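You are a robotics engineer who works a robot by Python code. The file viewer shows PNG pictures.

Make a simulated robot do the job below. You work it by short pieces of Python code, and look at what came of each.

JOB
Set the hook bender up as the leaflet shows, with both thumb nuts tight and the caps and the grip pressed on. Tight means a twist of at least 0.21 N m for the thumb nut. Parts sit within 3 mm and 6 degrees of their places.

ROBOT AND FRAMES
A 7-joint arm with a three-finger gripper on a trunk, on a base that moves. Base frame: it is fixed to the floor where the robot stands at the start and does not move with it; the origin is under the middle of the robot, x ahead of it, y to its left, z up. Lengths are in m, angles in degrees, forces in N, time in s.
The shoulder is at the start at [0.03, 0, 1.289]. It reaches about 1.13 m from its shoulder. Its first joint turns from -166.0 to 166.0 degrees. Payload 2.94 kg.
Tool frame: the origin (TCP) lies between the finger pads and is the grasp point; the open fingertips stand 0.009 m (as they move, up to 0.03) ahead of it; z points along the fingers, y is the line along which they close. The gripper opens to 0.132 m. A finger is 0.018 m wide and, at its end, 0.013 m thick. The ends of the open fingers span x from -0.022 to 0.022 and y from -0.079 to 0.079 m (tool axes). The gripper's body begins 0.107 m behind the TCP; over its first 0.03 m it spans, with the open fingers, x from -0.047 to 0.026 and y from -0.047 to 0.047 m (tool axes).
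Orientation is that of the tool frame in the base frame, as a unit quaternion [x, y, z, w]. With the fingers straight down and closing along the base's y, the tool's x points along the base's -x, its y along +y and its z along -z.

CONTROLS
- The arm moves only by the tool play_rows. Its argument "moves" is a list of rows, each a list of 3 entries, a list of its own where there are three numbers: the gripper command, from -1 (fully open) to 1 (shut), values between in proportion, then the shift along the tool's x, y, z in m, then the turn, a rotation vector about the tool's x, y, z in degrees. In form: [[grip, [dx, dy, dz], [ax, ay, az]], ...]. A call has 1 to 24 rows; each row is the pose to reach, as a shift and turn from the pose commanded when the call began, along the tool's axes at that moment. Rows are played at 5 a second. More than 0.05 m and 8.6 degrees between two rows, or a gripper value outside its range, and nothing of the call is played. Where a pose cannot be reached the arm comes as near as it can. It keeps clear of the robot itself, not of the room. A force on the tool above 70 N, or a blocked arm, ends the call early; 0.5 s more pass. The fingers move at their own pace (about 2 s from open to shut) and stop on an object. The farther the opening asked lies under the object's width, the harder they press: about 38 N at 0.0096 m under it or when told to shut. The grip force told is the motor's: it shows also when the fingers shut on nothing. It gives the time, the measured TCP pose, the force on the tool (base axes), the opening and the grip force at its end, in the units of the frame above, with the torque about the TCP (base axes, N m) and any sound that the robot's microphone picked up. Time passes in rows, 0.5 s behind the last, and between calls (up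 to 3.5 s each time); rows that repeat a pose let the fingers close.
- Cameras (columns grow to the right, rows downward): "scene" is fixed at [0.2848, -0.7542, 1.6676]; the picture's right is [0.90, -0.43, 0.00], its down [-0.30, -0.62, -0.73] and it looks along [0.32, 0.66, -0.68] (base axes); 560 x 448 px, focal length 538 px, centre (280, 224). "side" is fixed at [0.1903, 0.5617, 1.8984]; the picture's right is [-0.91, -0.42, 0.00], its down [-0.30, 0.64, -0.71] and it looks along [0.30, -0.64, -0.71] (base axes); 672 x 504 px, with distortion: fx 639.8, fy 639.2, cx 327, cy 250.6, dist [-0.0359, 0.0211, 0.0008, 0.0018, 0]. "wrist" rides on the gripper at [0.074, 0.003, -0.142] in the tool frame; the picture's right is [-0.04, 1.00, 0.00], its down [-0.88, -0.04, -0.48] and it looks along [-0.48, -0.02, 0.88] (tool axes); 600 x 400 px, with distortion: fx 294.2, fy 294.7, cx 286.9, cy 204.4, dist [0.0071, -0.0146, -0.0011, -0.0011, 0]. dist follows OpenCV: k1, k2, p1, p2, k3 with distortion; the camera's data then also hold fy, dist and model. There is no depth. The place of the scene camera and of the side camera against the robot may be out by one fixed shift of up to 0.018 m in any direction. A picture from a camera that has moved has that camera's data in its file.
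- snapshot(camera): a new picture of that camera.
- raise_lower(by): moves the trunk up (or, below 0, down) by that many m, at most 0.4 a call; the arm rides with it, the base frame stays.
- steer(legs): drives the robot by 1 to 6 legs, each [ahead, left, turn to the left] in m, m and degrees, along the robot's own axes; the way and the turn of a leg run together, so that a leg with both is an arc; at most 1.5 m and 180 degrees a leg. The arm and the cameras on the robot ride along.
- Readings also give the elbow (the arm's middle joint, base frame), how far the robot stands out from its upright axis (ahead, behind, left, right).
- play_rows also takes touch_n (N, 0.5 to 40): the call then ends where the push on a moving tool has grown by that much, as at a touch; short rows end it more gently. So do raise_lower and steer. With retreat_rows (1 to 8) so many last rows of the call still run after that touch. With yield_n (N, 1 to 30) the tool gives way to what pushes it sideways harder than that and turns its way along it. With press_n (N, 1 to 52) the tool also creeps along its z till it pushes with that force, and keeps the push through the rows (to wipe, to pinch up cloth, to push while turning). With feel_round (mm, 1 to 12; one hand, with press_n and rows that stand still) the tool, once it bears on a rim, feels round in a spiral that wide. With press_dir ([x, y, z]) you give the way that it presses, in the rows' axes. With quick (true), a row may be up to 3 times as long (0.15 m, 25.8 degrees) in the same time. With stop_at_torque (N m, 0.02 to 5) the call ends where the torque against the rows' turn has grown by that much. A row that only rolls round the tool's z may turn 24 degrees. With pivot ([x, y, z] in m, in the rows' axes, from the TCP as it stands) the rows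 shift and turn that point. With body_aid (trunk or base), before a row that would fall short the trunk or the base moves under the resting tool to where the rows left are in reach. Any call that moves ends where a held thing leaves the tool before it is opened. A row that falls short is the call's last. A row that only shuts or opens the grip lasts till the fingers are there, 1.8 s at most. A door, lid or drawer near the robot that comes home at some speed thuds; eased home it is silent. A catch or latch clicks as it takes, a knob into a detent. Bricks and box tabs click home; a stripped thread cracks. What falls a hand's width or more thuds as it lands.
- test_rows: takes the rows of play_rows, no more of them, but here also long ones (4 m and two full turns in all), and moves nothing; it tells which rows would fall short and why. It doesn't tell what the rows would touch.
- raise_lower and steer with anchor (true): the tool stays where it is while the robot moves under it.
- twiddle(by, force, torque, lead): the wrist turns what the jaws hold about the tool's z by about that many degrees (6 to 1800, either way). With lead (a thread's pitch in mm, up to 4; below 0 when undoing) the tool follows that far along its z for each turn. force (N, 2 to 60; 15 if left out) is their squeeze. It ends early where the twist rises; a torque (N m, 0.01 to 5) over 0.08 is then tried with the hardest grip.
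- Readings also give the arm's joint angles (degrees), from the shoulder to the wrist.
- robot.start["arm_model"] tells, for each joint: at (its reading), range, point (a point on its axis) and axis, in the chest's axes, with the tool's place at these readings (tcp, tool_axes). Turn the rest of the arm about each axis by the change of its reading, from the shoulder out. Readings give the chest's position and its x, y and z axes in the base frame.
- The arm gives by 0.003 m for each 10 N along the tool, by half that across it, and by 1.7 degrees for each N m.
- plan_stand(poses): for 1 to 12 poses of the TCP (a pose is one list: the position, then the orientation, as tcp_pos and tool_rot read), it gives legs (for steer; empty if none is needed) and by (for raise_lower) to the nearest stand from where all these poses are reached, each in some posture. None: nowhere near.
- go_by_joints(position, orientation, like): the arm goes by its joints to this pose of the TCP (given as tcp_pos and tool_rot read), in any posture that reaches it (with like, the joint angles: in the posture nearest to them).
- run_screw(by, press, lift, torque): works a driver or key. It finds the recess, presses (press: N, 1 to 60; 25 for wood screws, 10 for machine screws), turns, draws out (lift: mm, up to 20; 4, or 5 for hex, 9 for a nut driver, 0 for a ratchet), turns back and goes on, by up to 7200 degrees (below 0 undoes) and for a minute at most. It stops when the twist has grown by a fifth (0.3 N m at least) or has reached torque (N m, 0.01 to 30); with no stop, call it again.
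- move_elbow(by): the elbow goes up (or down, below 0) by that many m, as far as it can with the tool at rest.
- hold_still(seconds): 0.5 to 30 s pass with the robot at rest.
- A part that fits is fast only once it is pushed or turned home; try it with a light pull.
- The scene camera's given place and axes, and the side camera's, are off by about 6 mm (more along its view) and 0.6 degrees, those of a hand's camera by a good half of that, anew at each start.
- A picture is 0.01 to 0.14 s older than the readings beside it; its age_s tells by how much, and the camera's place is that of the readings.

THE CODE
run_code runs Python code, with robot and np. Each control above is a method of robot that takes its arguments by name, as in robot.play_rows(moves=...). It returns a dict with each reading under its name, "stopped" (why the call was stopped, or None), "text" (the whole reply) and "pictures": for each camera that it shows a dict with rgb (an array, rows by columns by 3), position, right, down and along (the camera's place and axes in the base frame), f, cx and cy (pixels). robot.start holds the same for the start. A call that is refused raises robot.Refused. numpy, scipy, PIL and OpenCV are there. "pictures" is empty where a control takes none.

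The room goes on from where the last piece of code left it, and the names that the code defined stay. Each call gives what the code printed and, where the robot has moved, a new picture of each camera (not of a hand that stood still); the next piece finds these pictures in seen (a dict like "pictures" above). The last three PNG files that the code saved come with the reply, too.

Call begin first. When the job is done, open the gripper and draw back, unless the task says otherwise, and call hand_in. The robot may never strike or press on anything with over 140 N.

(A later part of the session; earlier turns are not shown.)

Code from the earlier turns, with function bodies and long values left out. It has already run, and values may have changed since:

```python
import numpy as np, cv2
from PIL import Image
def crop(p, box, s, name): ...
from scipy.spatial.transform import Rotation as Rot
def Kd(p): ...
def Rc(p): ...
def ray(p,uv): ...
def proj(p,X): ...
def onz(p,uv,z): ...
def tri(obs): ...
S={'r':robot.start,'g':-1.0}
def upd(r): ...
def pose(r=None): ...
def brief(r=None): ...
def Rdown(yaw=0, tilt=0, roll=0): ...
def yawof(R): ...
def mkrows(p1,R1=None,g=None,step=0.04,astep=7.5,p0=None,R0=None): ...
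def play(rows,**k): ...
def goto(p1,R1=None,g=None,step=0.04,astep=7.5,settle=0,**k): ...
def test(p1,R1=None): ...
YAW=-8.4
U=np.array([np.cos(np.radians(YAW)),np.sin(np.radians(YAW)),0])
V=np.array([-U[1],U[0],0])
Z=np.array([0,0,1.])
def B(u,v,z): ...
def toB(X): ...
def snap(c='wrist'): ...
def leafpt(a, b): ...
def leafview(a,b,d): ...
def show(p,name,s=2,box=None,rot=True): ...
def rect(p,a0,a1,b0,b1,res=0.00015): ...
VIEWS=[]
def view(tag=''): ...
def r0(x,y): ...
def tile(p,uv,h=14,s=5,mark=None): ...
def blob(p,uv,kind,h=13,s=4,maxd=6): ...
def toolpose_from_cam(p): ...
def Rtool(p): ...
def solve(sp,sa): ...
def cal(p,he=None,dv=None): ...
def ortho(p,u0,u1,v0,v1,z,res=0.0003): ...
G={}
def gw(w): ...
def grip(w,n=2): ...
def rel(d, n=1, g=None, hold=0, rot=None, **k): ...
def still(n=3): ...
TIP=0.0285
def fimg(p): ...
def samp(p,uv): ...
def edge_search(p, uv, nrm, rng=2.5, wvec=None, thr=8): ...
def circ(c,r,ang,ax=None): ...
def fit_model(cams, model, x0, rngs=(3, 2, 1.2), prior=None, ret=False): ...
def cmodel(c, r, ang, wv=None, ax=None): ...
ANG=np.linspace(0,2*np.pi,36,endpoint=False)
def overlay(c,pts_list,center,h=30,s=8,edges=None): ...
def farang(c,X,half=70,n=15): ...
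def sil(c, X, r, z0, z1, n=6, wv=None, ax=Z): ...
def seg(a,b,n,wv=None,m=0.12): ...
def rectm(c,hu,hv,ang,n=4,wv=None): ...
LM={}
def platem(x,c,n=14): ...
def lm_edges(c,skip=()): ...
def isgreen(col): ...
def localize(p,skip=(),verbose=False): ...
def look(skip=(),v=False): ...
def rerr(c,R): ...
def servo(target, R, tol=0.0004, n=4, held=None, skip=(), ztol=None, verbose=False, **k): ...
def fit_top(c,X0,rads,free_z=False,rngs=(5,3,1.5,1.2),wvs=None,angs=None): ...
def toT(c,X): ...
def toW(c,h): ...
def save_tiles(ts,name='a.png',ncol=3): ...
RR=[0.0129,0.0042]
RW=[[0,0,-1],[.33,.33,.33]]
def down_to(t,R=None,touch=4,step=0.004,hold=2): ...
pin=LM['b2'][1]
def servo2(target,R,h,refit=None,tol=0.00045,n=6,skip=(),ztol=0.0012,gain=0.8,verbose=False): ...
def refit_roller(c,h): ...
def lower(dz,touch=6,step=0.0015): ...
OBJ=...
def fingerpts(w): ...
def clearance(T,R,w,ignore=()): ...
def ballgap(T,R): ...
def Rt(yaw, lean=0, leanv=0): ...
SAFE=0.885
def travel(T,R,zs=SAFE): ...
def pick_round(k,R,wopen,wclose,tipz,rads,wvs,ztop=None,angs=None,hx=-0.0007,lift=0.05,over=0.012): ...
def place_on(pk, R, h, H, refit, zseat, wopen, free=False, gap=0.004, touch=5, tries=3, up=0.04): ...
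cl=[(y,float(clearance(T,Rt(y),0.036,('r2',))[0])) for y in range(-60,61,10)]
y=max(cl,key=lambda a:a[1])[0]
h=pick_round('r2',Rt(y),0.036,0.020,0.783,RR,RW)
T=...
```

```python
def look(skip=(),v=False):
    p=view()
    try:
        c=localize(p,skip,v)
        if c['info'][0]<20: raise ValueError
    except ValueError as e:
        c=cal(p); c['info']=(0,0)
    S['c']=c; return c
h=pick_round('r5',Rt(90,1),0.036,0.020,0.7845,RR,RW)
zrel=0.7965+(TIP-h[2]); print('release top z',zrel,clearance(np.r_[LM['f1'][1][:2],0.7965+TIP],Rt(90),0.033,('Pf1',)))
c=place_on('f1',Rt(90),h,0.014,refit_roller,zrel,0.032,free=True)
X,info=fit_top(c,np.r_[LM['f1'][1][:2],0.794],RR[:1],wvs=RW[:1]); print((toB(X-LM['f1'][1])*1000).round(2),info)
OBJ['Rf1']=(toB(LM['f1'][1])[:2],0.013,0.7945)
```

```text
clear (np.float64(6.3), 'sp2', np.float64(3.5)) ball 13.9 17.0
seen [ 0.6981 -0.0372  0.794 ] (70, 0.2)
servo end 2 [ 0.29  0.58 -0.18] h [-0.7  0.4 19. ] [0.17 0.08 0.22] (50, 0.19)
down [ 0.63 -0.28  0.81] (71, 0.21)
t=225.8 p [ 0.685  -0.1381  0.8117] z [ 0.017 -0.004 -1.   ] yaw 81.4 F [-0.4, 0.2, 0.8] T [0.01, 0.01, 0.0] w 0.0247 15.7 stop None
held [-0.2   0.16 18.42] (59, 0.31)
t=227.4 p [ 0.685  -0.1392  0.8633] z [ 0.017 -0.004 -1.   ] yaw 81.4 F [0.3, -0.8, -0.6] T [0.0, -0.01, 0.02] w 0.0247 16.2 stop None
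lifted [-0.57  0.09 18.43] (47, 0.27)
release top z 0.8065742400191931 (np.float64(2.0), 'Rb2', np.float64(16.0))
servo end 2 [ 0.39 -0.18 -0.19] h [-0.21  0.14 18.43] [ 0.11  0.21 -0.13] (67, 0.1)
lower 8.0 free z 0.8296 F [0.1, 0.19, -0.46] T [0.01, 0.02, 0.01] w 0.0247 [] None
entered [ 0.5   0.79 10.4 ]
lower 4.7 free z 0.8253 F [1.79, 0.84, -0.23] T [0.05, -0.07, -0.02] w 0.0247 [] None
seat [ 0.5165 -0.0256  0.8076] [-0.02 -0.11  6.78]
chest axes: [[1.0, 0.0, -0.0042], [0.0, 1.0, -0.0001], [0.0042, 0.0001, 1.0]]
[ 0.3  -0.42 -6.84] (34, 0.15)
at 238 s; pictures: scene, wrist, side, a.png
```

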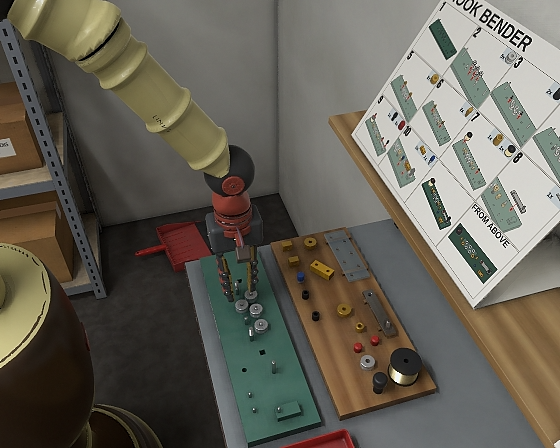

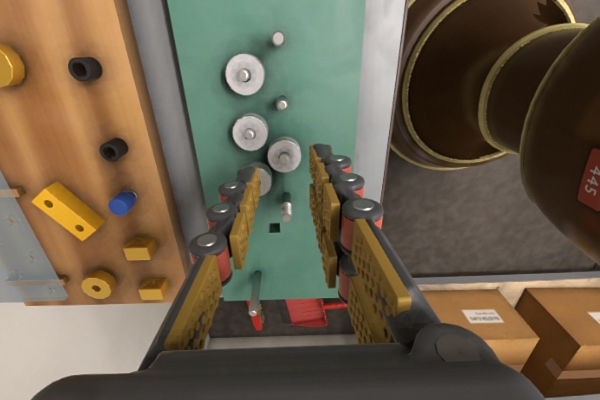

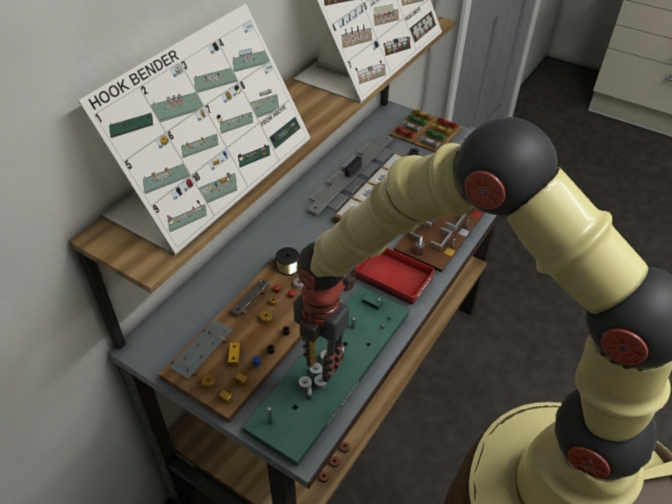

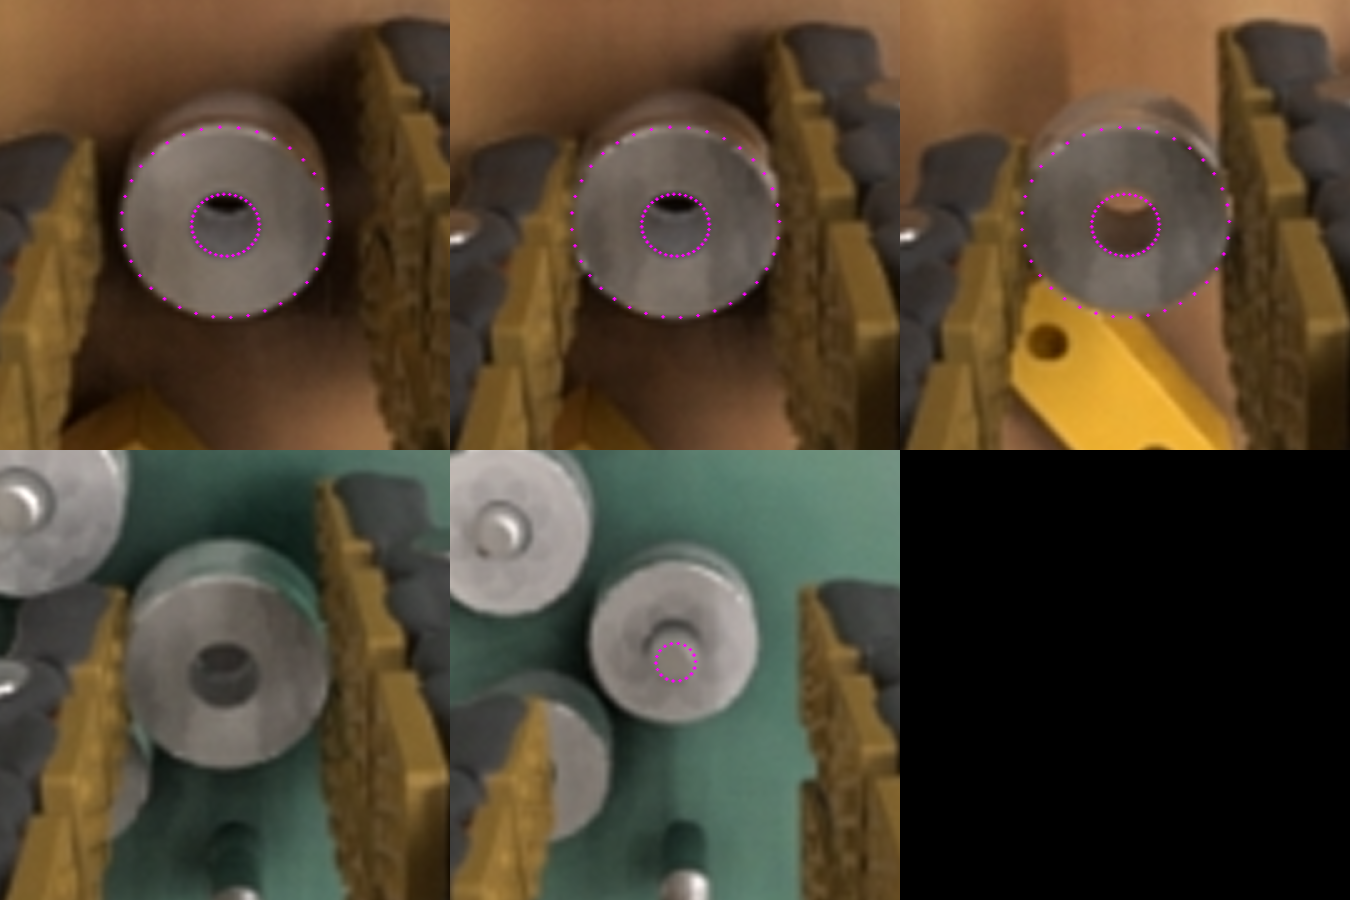

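```python
T=np.r_[G['r4'][:2],0.7845+TIP]
print([(y,clearance(T,Rt(y,2.5),0.035,('r4',))[:2]) for y in range(100,126,5)])
h=pick_round('r4',Rt(110,2.5),0.035,0.020,0.7845,RR,RW)
zrel=0.7965+(TIP-h[2])
c=place_on('f2',Rt(90,0.5),h,0.014,refit_roller,zrel,0.032,free=True)
X,info=fit_top(c,np.r_[LM['f2'][1][:2],0.794],RR[:1],wvs=RW[:1]); print((toB(X-LM['f2'][1])*1000).round(2),info)
OBJ['Rf2']=(toB(LM['f2'][1])[:2],0.013,0.7945)
```

```text
[(100, (np.float64(7.7), 'spl')), (105, (np.float64(10.8), 'spl')), (110, (np.float64(12.3), 'c2')), (115, (np.float64(9.6), 'c2')), (120, (np.float64(8.6), 'c2')), (125, (np.float64(6.8), 'grip'))]
clear (np.float64(12.8), 'c2', np.float64(2.5)) ball 12.4 15.5
seen [ 0.7067 -0.2211  0.794 ] (70, 0.22)
servo end 1 [-0.27 -0.56 -0.26] h [-0.7  0.4 19. ] [0.01 0.18 0.13] (88, 0.13)
down [0.31 0.41 0.39] (71, 0.21)
t=248.9 p [ 0.666  -0.3226  0.8128] z [ 0.041 -0.01  -0.999] yaw 101.5 F [-1.0, -0.7, -0.6] T [0.01, -0.02, -0.02] w 0.0249 15.1 stop None
held [-0.26  0.53 18.41] (68, 0.24)
t=250.5 p [ 0.666  -0.3222  0.8608] z [ 0.042 -0.009 -0.999] yaw 101.5 F [-0.2, -0.9, -0.4] T [-0.02, -0.02, 0.02] w 0.0249 14.5 stop None
lifted [-0.69  0.53 18.4 ] (50, 0.16)
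servo end 1 [-0.21  0.35 -0.27] h [-0.24  0.64 18.4 ] [-0.02  0.05  0.09] (74, 0.15)
lower 8.0 free z 0.8279 F [-0.04, 0.03, -0.65] T [0.0, 0.02, 0.0] w 0.0249 [] None
entered [ 0.4  -0.3  10.17]
lower 4.3 free z 0.8241 F [0.65, 2.53, 0.63] T [0.07, -0.02, -0.03] w 0.0249 [] None
seat [ 0.5168 -0.0655  0.8066] [ 0.5  -0.11  5.86]
chest axes: [[1.0, 0.0, -0.0042], [0.0, 1.0, 0.0002], [0.0042, -0.0002, 1.0]]
[ 0.21 -0.19 -6.7 ] (35, 0.15)
at 263 s; pictures: scene, wrist, side, a.png
```

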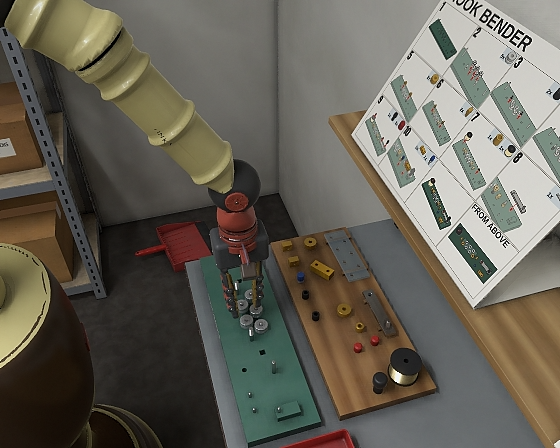

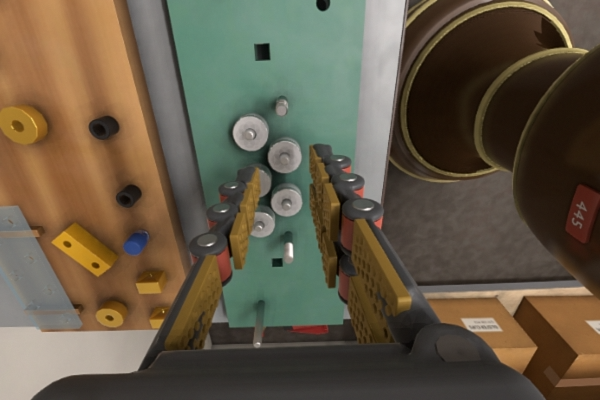

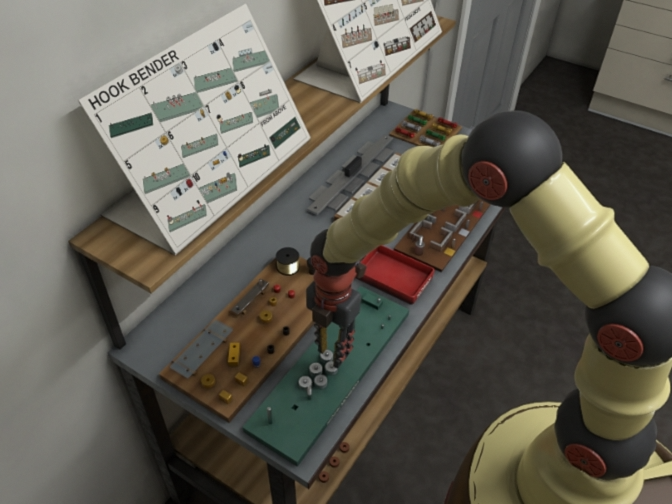

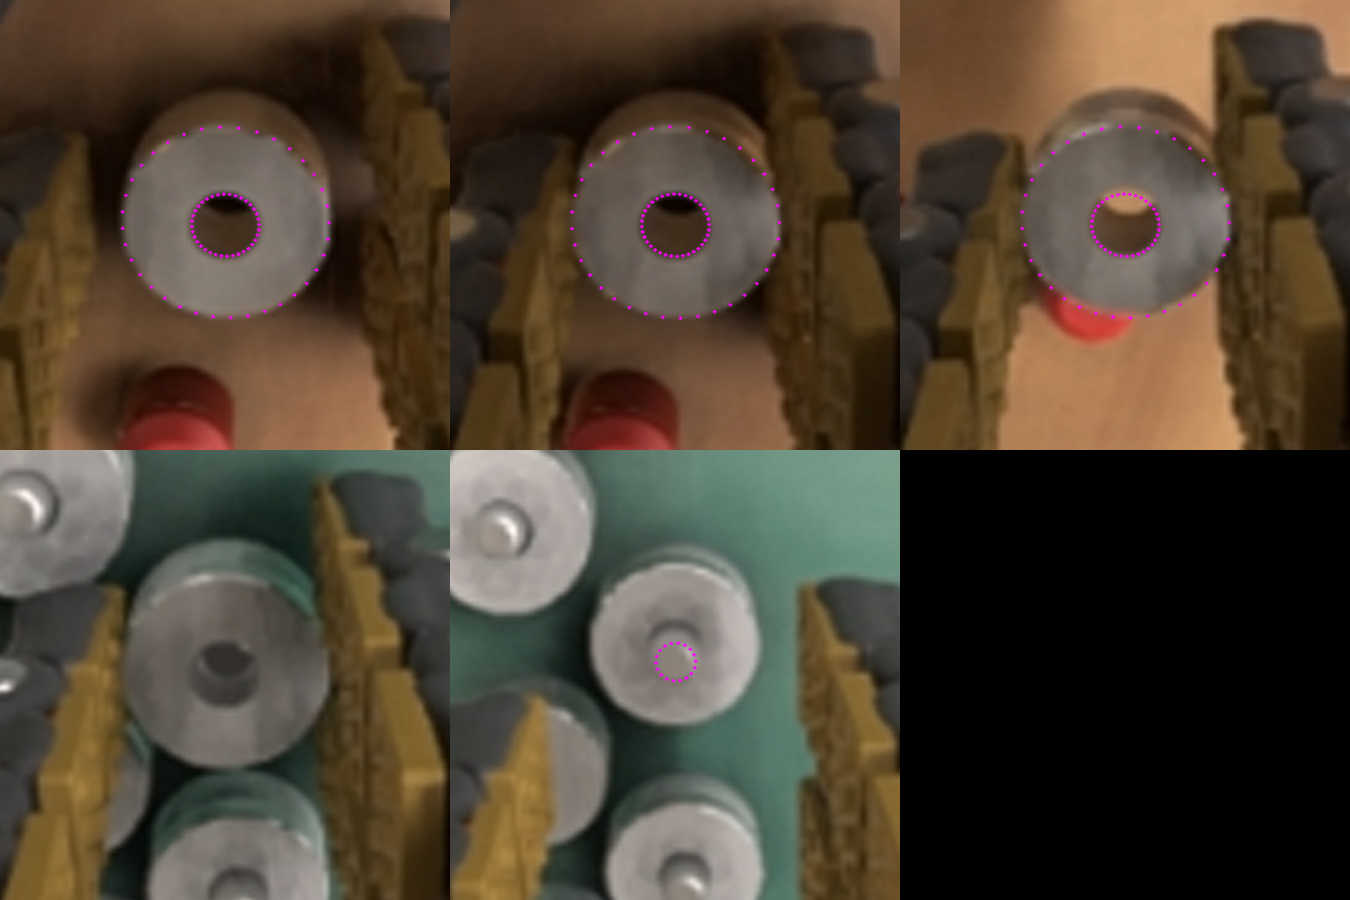

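```python
def frame(c,X,ax):
    d=X-c['position']; d=d-ax*(d@ax); d/=np.linalg.norm(d); return d,np.cross(ax,d)
def cylm(c,X,r,H,wv=None,ax=Z,half=75,n=15,sides=True,top=True,bot=True,rt=None):
    e=frame(c,X,ax); a=np.radians(np.linspace(-half,half,n)); out=[]
    if top: out.append(cmodel(X,r if rt is None else rt,a,wv,e))
    if bot: out.append(cmodel(X-ax*H,r,a+np.pi,wv,e))
    if sides: out+=sil(c,X,r,-H*0.9,-H*0.1,5,wv,ax)
    return out
SV={i:localize(VIEWS[i]) for i in range(14,24)}
for i in SV:
    if SV[i]['info'][0]<20: SV[i]=cal(VIEWS[i])
def multifit(k,ids,model,x0,prior,rngs=(3,2,1.5,1.2)):
    # each view may be off by a little: shift its camera, shared shape
    cams=[SV[i] for i in ids]; n=len(x0)
    def m(x,c):
        j=[id(q) for q in cams].index(id(c)); d=np.r_[x[n+2*j:n+2*j+2],0]
        xx=x[:n].copy(); xx[:3]+=d; return model(xx,c)
    x,info=fit_model(cams,m,np.r_[x0,np.zeros(2*len(ids))],rngs=rngs,prior=np.r_[prior,[0.0002]*(2*len(ids))])
    print(k,toB(x[:3]),(x[3:n]*1000).round(2),info)
    return x[:n],np.hstack([overlay(c,[q[0] for q in m(x,c)],x[:3]-Z*0.006,h=26,s=6) for c in cams])
ts=[];DIM={}
BR_=[.33,.33,.33]
for k,ids,r_,H_,wv in [('sp1',[14,15,16,17,22],0.007,0.015,BR_),('sp2',[14,15,16,18,21],0.007,0.015,BR_),('c1',[14,16,17,22,23],0.0075,0.014,[0,1,0]),('c2',[14,15,16,17,23],0.0075,0.014,[0,1,0]),('bush',[14,15,16,17,23],0.0075,0.014,[0,0,1]),('n1',[15,17,18,21,22],0.0137,0.014,[0,0,1])]:
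    x,t_=multifit(k,ids,lambda x,c:cylm(c,x[:3],x[3],x[4],wv),np.r_[G[k],r_,H_],[0.003]*5); DIM[k]=x; ts.append(t_)
Image.fromarray(np.vstack(ts)).save('a.png')
```

```text
sp1 [ 0.6515 -0.093   0.7958] [ 7.42 14.06] (204, 0.08)
sp2 [ 0.6499 -0.0355  0.7959] [ 7.4  14.24] (205, 0.09)
c1 [ 0.7033 -0.186   0.7943] [ 7.84 12.3 ] (194, 0.12)
c2 [ 0.7401 -0.1811  0.7951] [ 7.64 13.28] (188, 0.11)
bush [ 0.7242 -0.1449  0.7993] [ 7.62 17.82] (127, 0.11)
n1 [ 0.7116 -0.0983  0.7956] [13.97 12.54] (112, 0.23)
at 263 s; pictures: a.png
```

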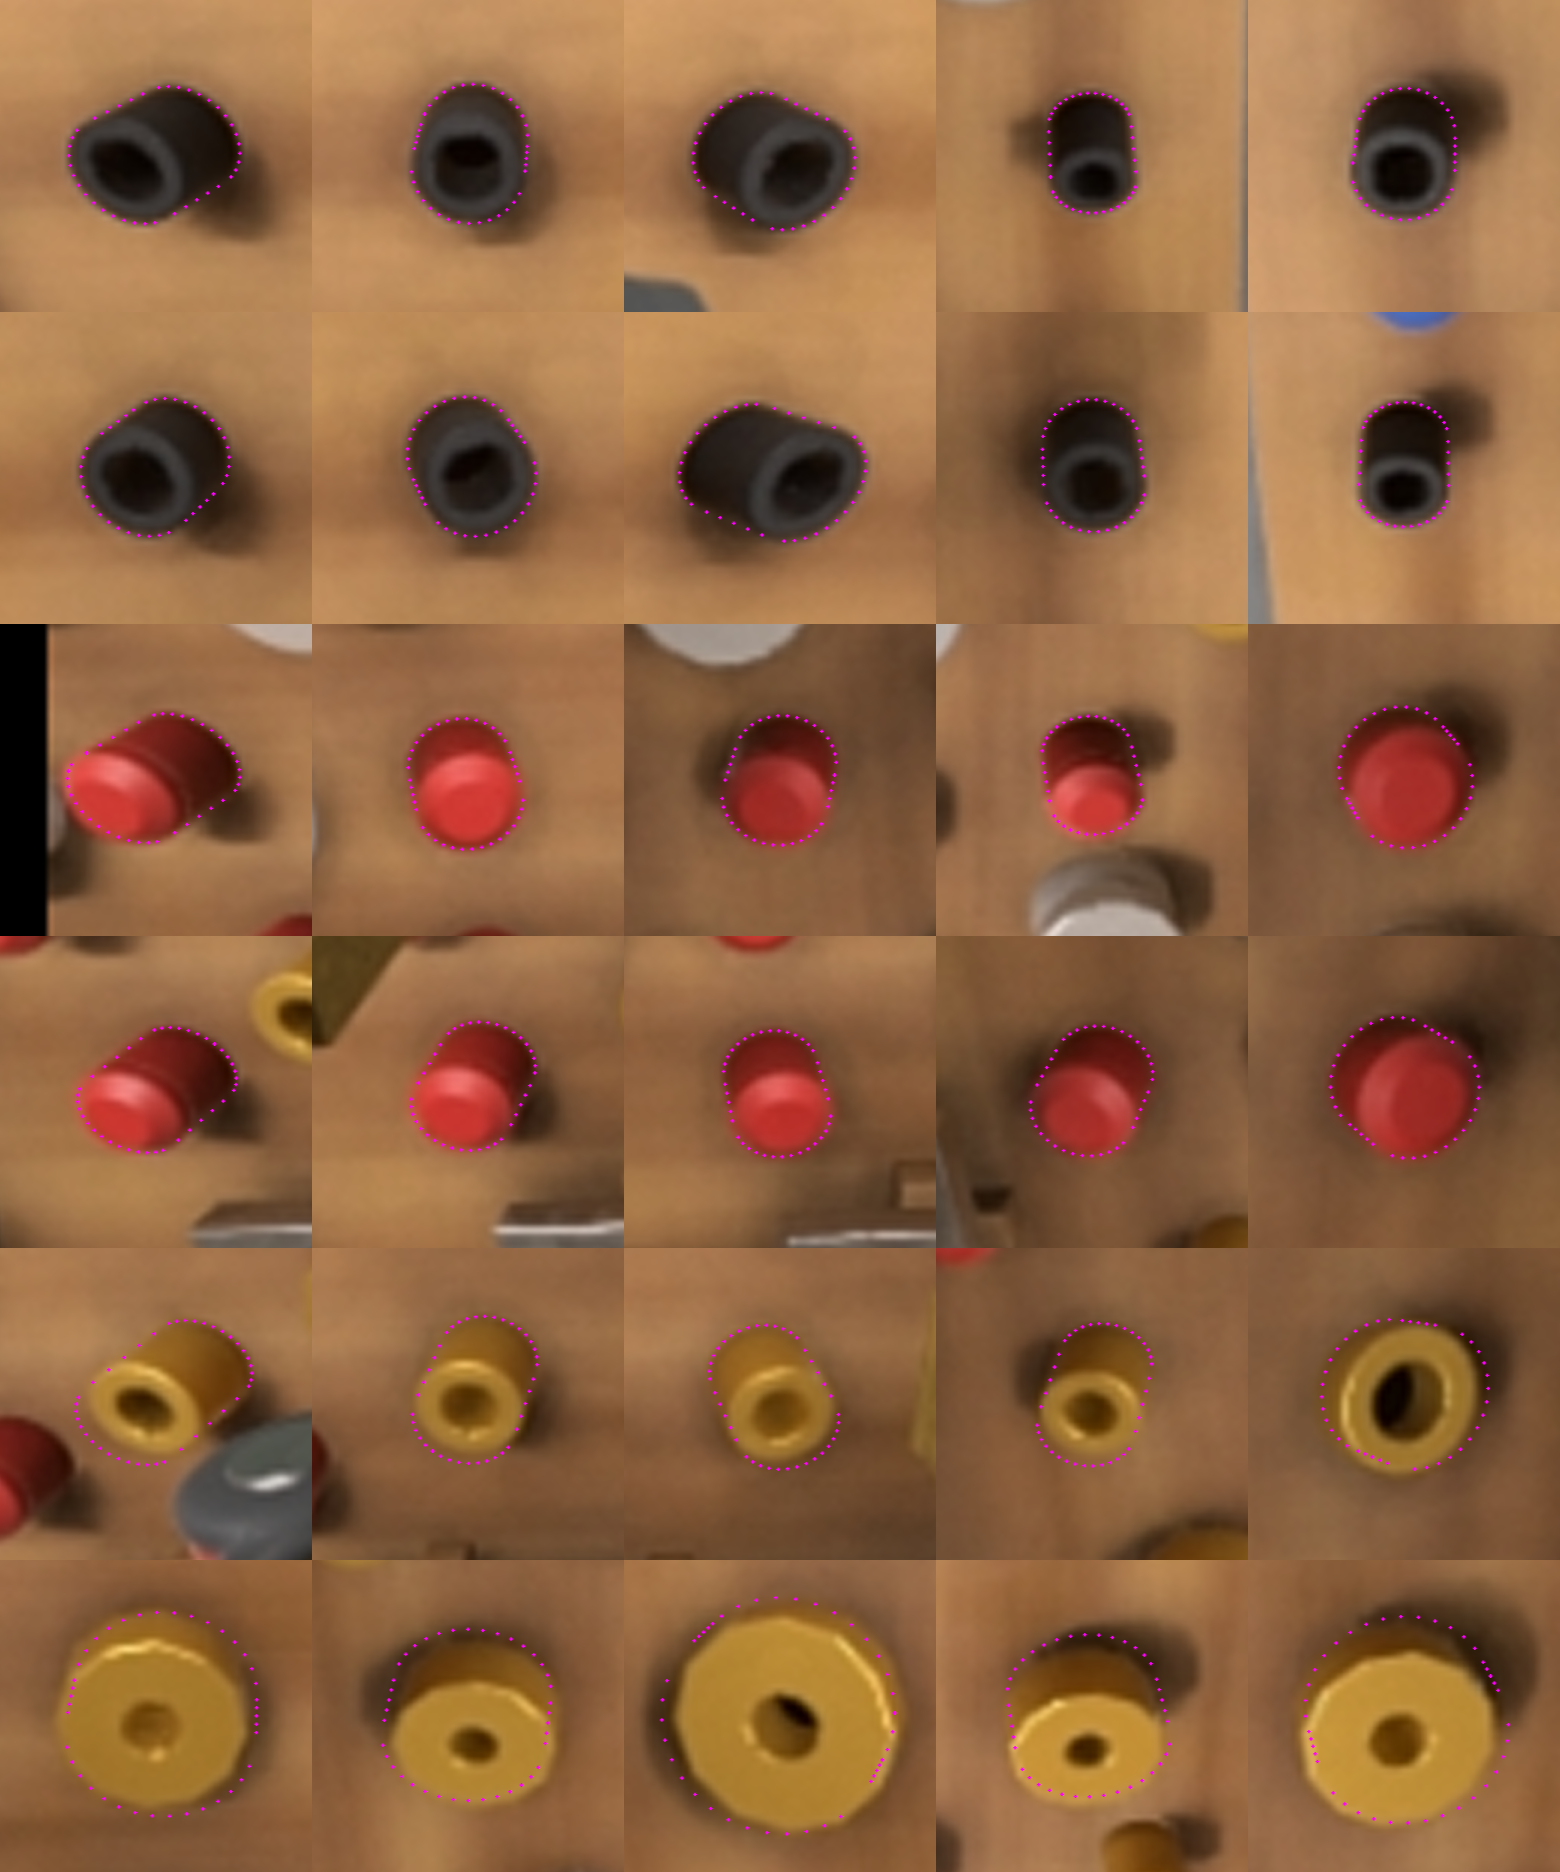

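```python
def mkfit(model):
    # model(c,X,ax)->edges ; fits x,y of X at fixed height
    def fit(c,X0,ax=Z,rngs=(4,2.5,1.5,1.2)):
        x,info=fit_model([c],lambda x,cc:model(cc,np.r_[x,X0[2]],ax),X0[:2],rngs=rngs,prior=[0.004,0.004])
        return np.r_[x,X0[2]],info
    fit.model=model
    return fit
def ov(c,fit,X,ax=Z,h=36,s=6): return overlay(c,[q[0] for q in fit.model(c,X,ax)],X,h=h,s=s)
def pick(k,R,wopen,wclose,tipz,fit,hx=-0.0004,lift=0.05,over=0.012,align=True,hy=0.0004,go=True,liftdir=None):
    X=G[k].copy(); depth=TIP-(X[2]-tipz)
    hw=np.array([hx,hy,depth]); T=X-R.apply(hw)
    print('clear',[str(a) for a in clearance(T,R,wopen,(k,))],'ball',ballgap(T,R),ballgap(T+Z*0.03,R))
    if abs(S['r']['gripper_width']-wopen)>0.002: grip(wopen,2)
    up=(X[2]-tipz)+over
    if go: travel(T+Z*up,R)
    c=look(); X,info=fit(c,X); print('seen',toB(X),info); G[k]=X
    c,_=servo2(X+Z*up,R,hw,tol=0.0007,n=3,ztol=0.002)
    r=down_to(X-c['R'].apply(hw))
    if 'stopped in row' in r['text']: raise RuntimeError('touch on the way down')
    for it in range(3):
        c=look(); X1,info=fit(c,X,rngs=(3,1.5,1.2)); e=X1-toW(c,hw); print('down',(toB(e)*1000).round(2),info)
        if (np.linalg.norm(e[:2])<0.0008 and abs(e[2])<0.0012) or it==2: break
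        rel(e*0.8,1,hold=2,touch_n=4)
    ts=[ov(c,fit,X1)]
    grip(wclose,4); brief()
    c=look(); axT=np.array([0,0,-1.]) if align else c['R'].inv().apply(Z); S['axT']=axT
    X2,info=fit(c,X1,c['R'].apply(axT),rngs=(3,1.5,1.2)); h=toT(c,X2); print('held',(h*1000).round(2),info)
    ts.append(ov(c,fit,X2,c['R'].apply(axT)))
    if lift:
        rel(Z*lift if liftdir is None else liftdir,5,hold=1); brief()
        c=look(); X3,info=fit(c,toW(c,h),c['R'].apply(axT),rngs=(2.5,1.5,1.2)); h=toT(c,X3); print('lifted',(h*1000).round(2),info)
        ts.append(ov(c,fit,X3,c['R'].apply(axT)))
    OBJ.pop(k,None); S['ts']=ts; save_tiles(ts)
    return h
def mkrefit(fit):
    def f(c,h):
        X,info=fit(c,toW(c,h),c['R'].apply(S['axT']),rngs=(2.5,1.5,1.2)); S['fi']=info; return toT(c,X)
    return f
def place_on(pk,R,h,H,refit,zseat,wopen,free=False,gap=0.004,touch=5,tries=3,up=0.04,release=True,go=True,fit=None,hs=(36,6)):
    pin=LM[pk][1]; t=pin+Z*(H+gap)
    if go: travel(t-R.apply(h),R,zs=max(SAFE,(t-R.apply(h))[2]+0.01))
    for a in range(tries):
        c,h=servo2(t,R,h,refit,skip=(pk,))
        if a==0 and fit: S['ts'].append(ov(c,fit,toW(c,h),c['R'].apply(S['axT']),*hs))
        st=lower(gap+0.004,touch=touch)
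        c=look((pk,)); h=refit(c,h) if refit else h; e=toW(c,h)-pin; print('entered',(toB(e)*1000).round(2)); S['h']=h
        if e[2]<H-0.002: break
        rel([0,0,0.004],2,hold=1)
    else: save_tiles(S['ts']); raise RuntimeError('not entered')
    for a in range(4):
        rel([*(-e[:2]*0.6),0],1)
        dz=toW(c,h)[2]-zseat+(0 if free else 0.003)
        st=lower(min(dz,0.02) if dz>0.024 else dz,touch=touch)
        c=look((pk,)); h=refit(c,h) if refit else h; X=toW(c,h); e=X-pin; print('seat',toB(X),(toB(e)*1000).round(2)); S['h']=h
        if X[2]<zseat+0.0015: break
    S['ts'].append(overlay(c,[],X,h=hs[0],s=hs[1]))
    if X[2]>zseat+0.002: save_tiles(S['ts']); raise RuntimeError('stuck high')
    if release:
        grip(wopen,3); rel([0,0,up],4,hold=2)
        c=look(); S['ts'].append(overlay(c,[circ(pin,0.003,ANG[::2])],np.r_[pin[:2],zseat],h=hs[0],s=hs[1]))
    save_tiles(S['ts'])
    return c
fit_sp=mkfit(lambda c,X,ax:cylm(c,X,0.0074,0.0142,BR_,ax,half=65,sides=False)+[cmodel(X,0.0047,ANG[::2],BR_,frame(c,X,ax))])
for k in ('sp1','sp2'): G[k]=DIM[k][:3].copy()
for k,pk in (('sp1','stR'),('sp2','stL')):
    print(k,[(y,float(clearance(np.r_[G[k][:2],0.784+TIP],Rt(y),0.026,(k,))[0])) for y in range(-120,121,30)])
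    print(pk,[(y,float(clearance(np.r_[LM[pk][1][:2],0.784+TIP],Rt(y),0.022,('P'+pk,))[0])) for y in range(-135,136,15)])
```

```text
sp1 [(-120, 5.8), (-90, 10.7), (-60, 5.6), (-30, 10.7), (0, 17.3), (30, 10.8), (60, 10.9), (90, 10.6), (120, 14.9)]
stR [(-135, -1.0), (-120, -5.5), (-105, -9.3), (-90, -10.5), (-75, -8.0), (-60, -5.7), (-45, -5.6), (-30, -7.4), (-15, -10.5), (0, -10.1), (15, -5.8), (30, -3.4), (45, -5.6), (60, -0.5), (75, 3.5), (90, -2.3), (105, -6.8), (120, -5.6), (135, -5.6)]
sp2 [(-120, 19.9), (-90, 17.0), (-60, 7.2), (-30, -0.2), (0, 3.5), (30, -1.0), (60, 11.8), (90, 21.5), (120, 20.2)]
stL [(-135, -5.4), (-120, -5.6), (-105, -8.1), (-90, -10.5), (-75, -9.1), (-60, -5.3), (-45, -0.6), (-30, 1.4), (-15, 0.7), (0, 1.5), (15, -3.5), (30, -6.9), (45, -5.4), (60, -5.7), (75, -6.6), (90, -1.9), (105, 3.4), (120, -0.6), (135, -5.6)]
at 263 s; pictures: none, as the robot has not moved
```

```python
h=pick('sp1',Rt(75),0.026,0.009,0.785,fit_sp)
print([(y,float(clearance(np.r_[LM['stR'][1][:2],0.785+TIP],Rt(y),0.021,('PstR',))[0])) for y in range(66,85,3)])
```

```text
clear ['9.8', 'n1', '4.5'] ball 56.2 58.1
seen [ 0.6514 -0.093   0.7958] (39, 0.1)
servo end 0 [0.53 0.3  0.06] h [-0.4   0.4  17.73] [-0.01  0.18 -0.25] (68, 0.15)
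down [-0.38 -1.08 -0.11] (24, 0.11)
down [-0.17  0.04 -0.44] (23, 0.12)
t=272.2 p [ 0.6321 -0.1872  0.8147] z [ 0.003 -0.001 -1.   ] yaw 66.7 F [-0.6, -1.0, 0.6] T [-0.01, 0.0, -0.01] w 0.0133 17.0 stop None
held [-0.71  1.16 18.41] (14, 0.23)
t=273.8 p [ 0.6301 -0.1877  0.8642] z [ 0.  0. -1.] yaw 66.7 F [0.1, 0.0, 0.4] T [0.0, 0.01, -0.02] w 0.0133 16.6 stop None
lifted [-0.36  1.02 18.41] (32, 0.1)
[(66, 1.4), (69, 2.2), (72, 2.9), (75, 3.5), (78, 2.4), (81, 1.4), (84, 0.2)]
at 274 s; pictures: scene, wrist, side, a.png
```

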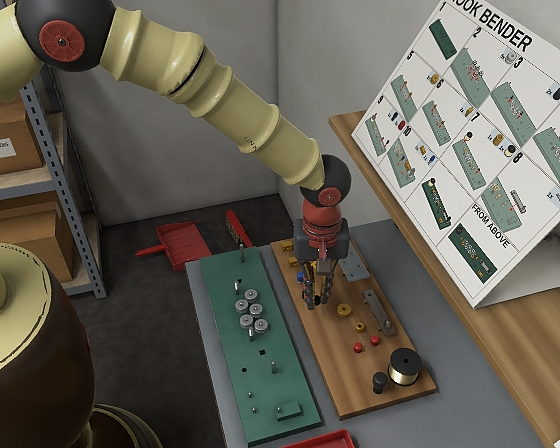

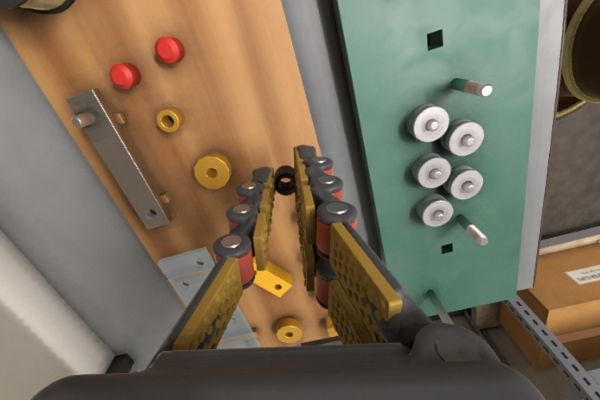

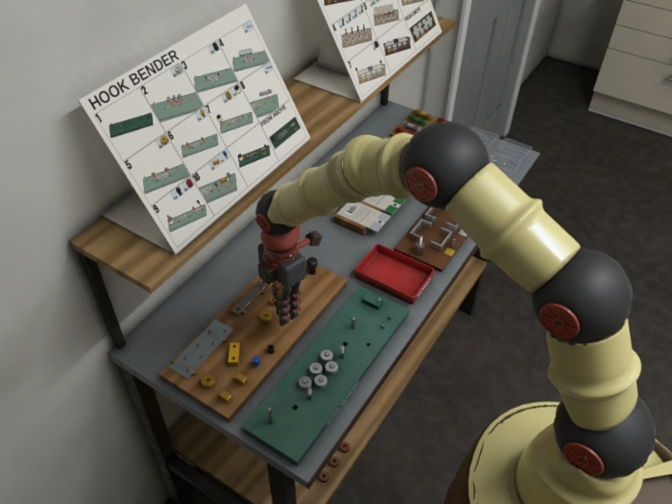

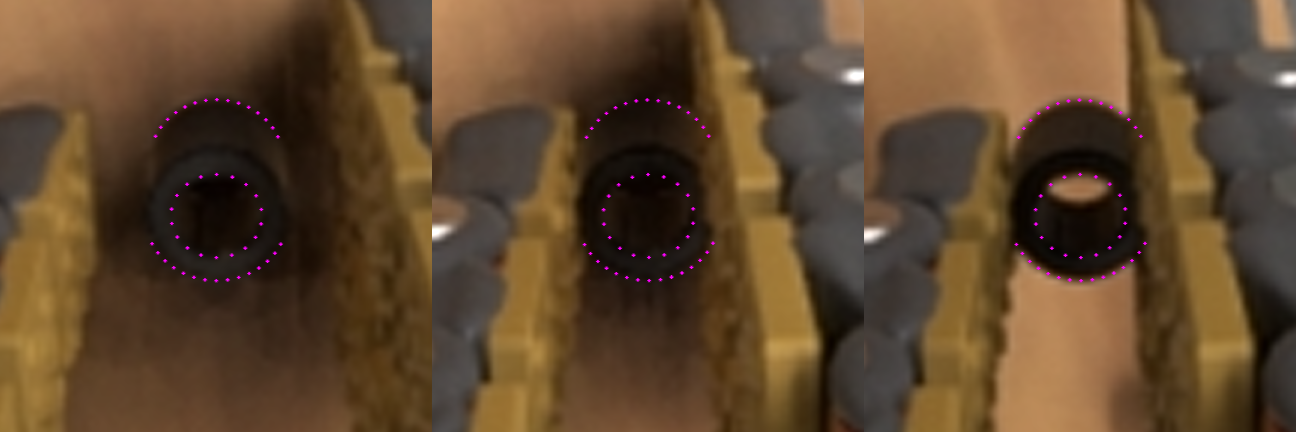

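```python
fit_sph=mkfit(lambda c,X,ax:cylm(c,X,0.0074,0.0142,BR_,ax,half=55,sides=False))
S['ts']=[]
c=place_on('stR',Rt(75),h,0.015,mkrefit(fit_sph),0.7958,0.021,fit=fit_sph,up=0.055)
OBJ['SpR']=(toB(LM['stR'][1])[:2],0.0075,0.796)
```

```text
servo end 5 [-0.4   0.07 -0.43] h [-0.4   1.01 18.41] [ 0.07 -0.24 -0.22] (79, 0.11)
lower 8.0 free z 0.8488 F [0.2, -0.44, -0.09] T [-0.01, 0.01, 0.01] w 0.0133 [] None
entered [ 0.21 -0.01 10.38]
lower 20.0 free z 0.8288 F [0.2, 0.09, -0.22] T [0.0, -0.05, 0.01] w 0.0133 [] None
seat [ 0.5168 -0.1046  0.8106] [ 0.35  0.6  -9.32]
lower 17.8 touch z 0.8136 F [-0.8, 0.6, 1.7] T [-0.03, 0.0, 0.04] w 0.0133 [] stopped in row 13: the force on the tool changed by as much as was asked; the commanded pose now lies on the row's line, as far along as the tool got
seat [ 0.5168 -0.1046  0.7956] [  0.43   0.58 -24.32]
at 292 s; pictures: scene, wrist, side, a.png
```

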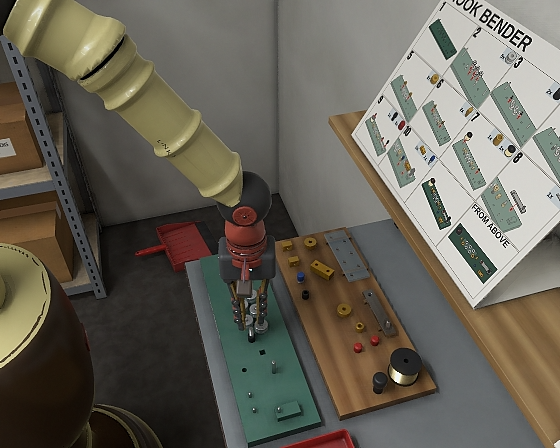

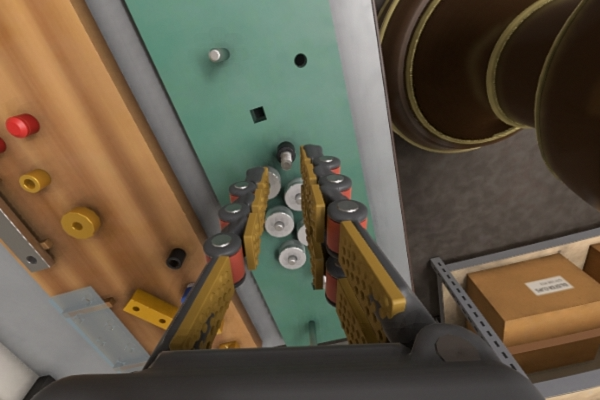

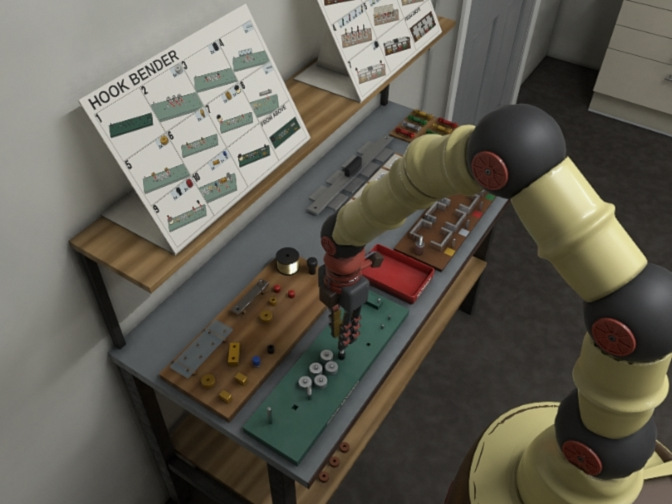

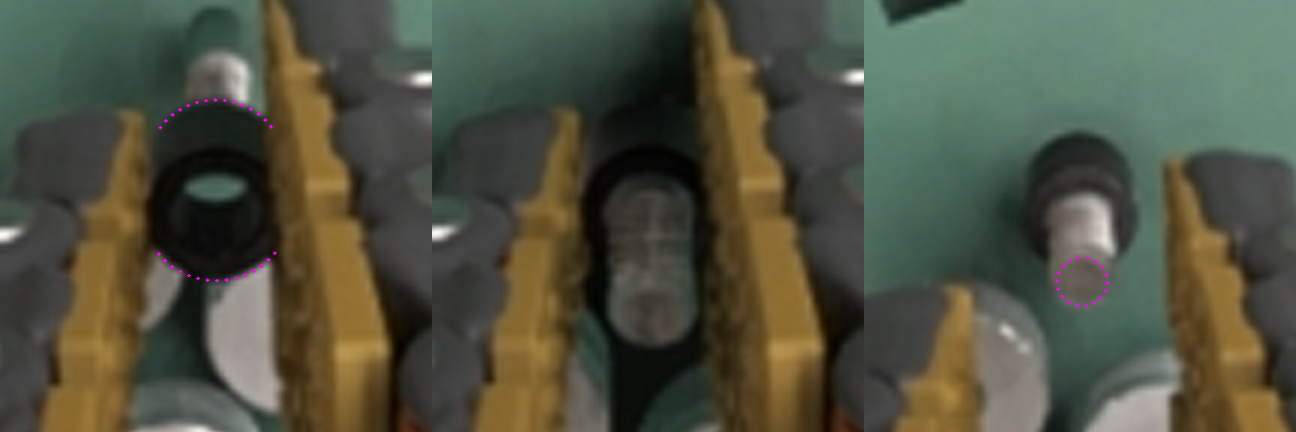

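```python
h=pick('sp2',Rt(105),0.026,0.009,0.785,fit_sp)
c=place_on('stL',Rt(105),h,0.015,mkrefit(fit_sph),0.7958,0.021,fit=fit_sph,up=0.055)
OBJ['SpL']=(toB(LM['stL'][1])[:2],0.0075,0.796)
```

```text
clear ['26.2', 'blue', '4.5'] ball 57.6 59.5
seen [ 0.6498 -0.0354  0.7959] (43, 0.1)
servo end 1 [ 0.13  0.17 -0.81] h [-0.4   0.4  17.64] [-0.16  0.1  -0.05] (61, 0.12)
down [ 0.58 -0.39  0.16] (23, 0.15)
t=301.7 p [ 0.6375 -0.129   0.8137] z [-0.     0.006 -1.   ] yaw 96.6 F [0.4, 0.3, 0.1] T [0.01, 0.0, -0.04] w 0.014 14.7 stop None
held [ 0.48  0.82 17.81] (15, 0.3)
t=303.3 p [ 0.6388 -0.1277  0.8631] z [-0.002  0.004 -1.   ] yaw 96.8 F [0.2, 0.8, -0.3] T [0.0, 0.01, -0.01] w 0.014 15.1 stop None
lifted [ 0.61  0.43 17.81] (38, 0.12)
servo end 1 [-0.3  -0.16  0.9 ] h [ 0.6   0.43 17.81] [-0.12 -0.06 -0.06] (26, 0.13)
lower 8.0 free z 0.8494 F [0.04, -0.05, -0.18] T [0.01, 0.0, 0.01] w 0.014 [] None
entered [-0.12  0.42 11.1 ]
lower 20.0 free z 0.8272 F [0.0, 0.14, -0.36] T [0.01, -0.02, 0.02] w 0.014 [] None
seat [0.5173 0.0137 0.8099] [  0.33  -0.71 -10.12]
lower 17.1 touch z 0.8151 F [-0.6, -2.3, 0.2] T [-0.07, 0.06, 0.02] w 0.014 [] stopped in row 13: the force on the tool changed by as much as was asked; the commanded pose now lies on the row's line, as far along as the tool got
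seat [0.5172 0.0164 0.7958] [  0.29   2.02 -24.26]
at 319 s; pictures: scene, wrist, side, a.png
```

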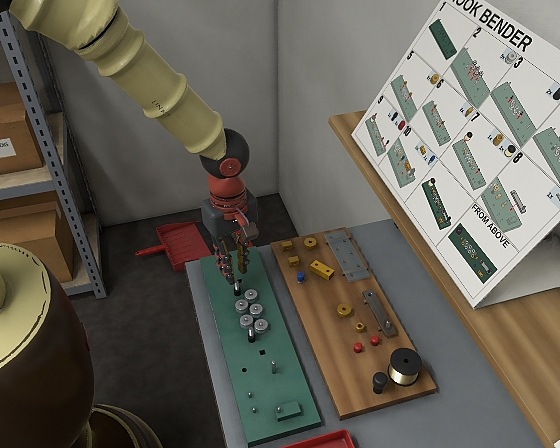

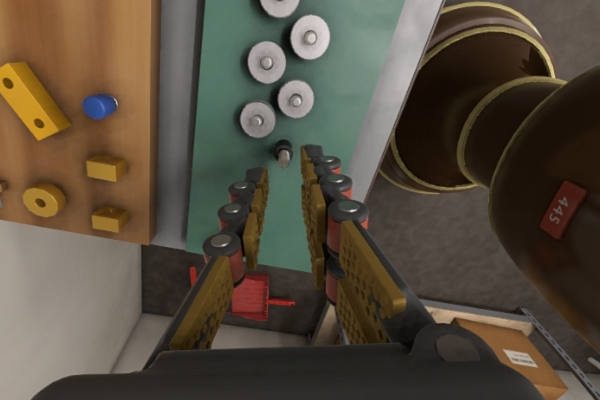

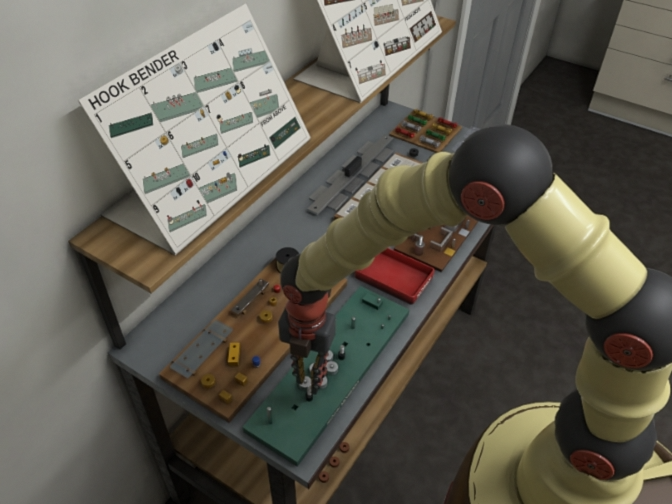

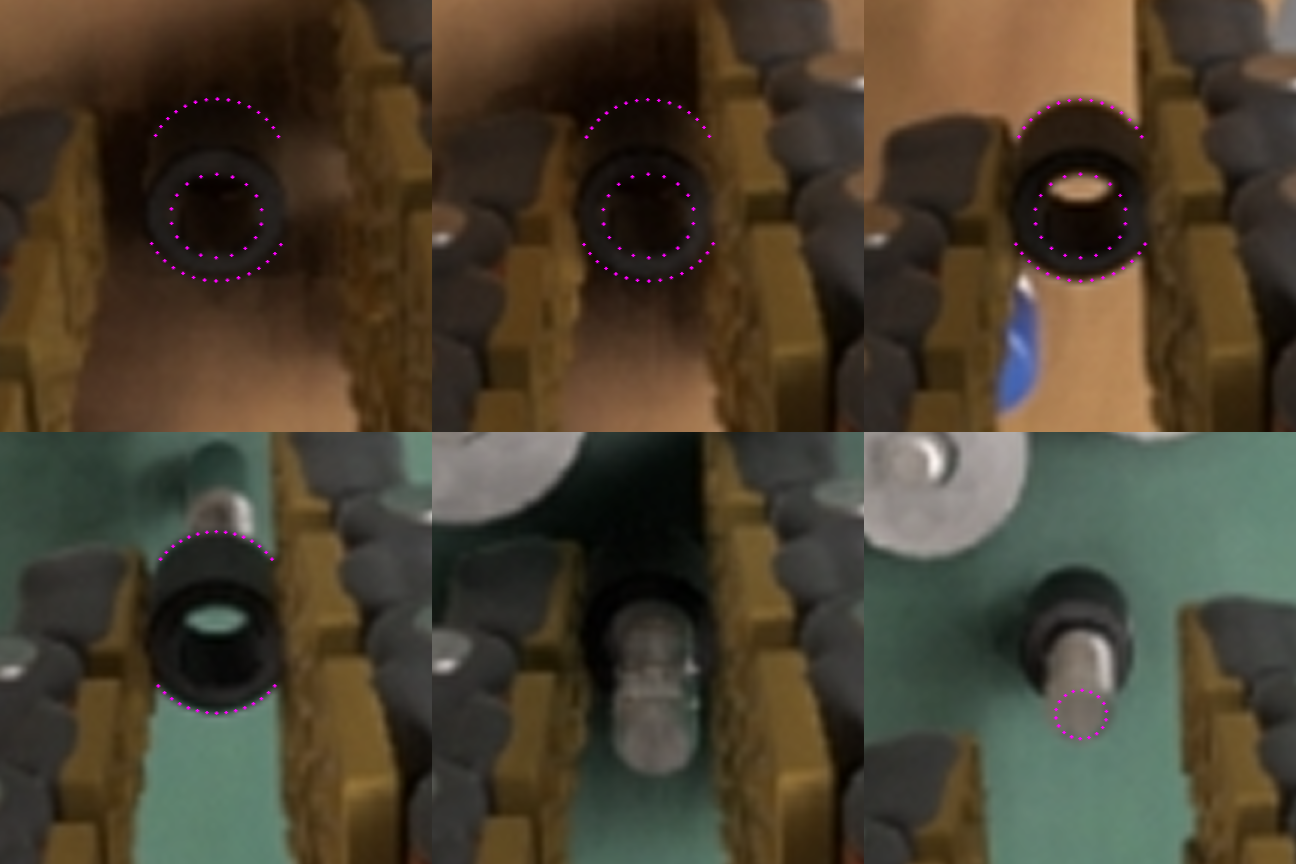

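```python
ts=[]
for i,X,hh in [(14,B(0.77,0.10,0.79),38),(14,B(0.77,-0.01,0.79),38),(17,B(0.77,-0.02,0.79),38),(21,B(0.77,0.10,0.79),38*2),(19,B(0.77,-0.01,0.79),38*2),(15,B(0.77,-0.07,0.79),38)]:
    c=SV[i]; ts.append(tile(c,proj(c,X)[0],hh,int(7*38/hh*2)/2 and 266/hh)[::-1,::-1] if False else cv2.resize(tile(c,proj(c,X)[0],hh,6),(540,540),interpolation=cv2.INTER_AREA if hh>45 else cv2.INTER_CUBIC)[::-1,::-1])
save_tiles(ts)
c=VIEWS[13]; show(c,'b.png',7,box=(300,255,450,305))
```

```text
at 319 s; pictures: a.png, b.png
```

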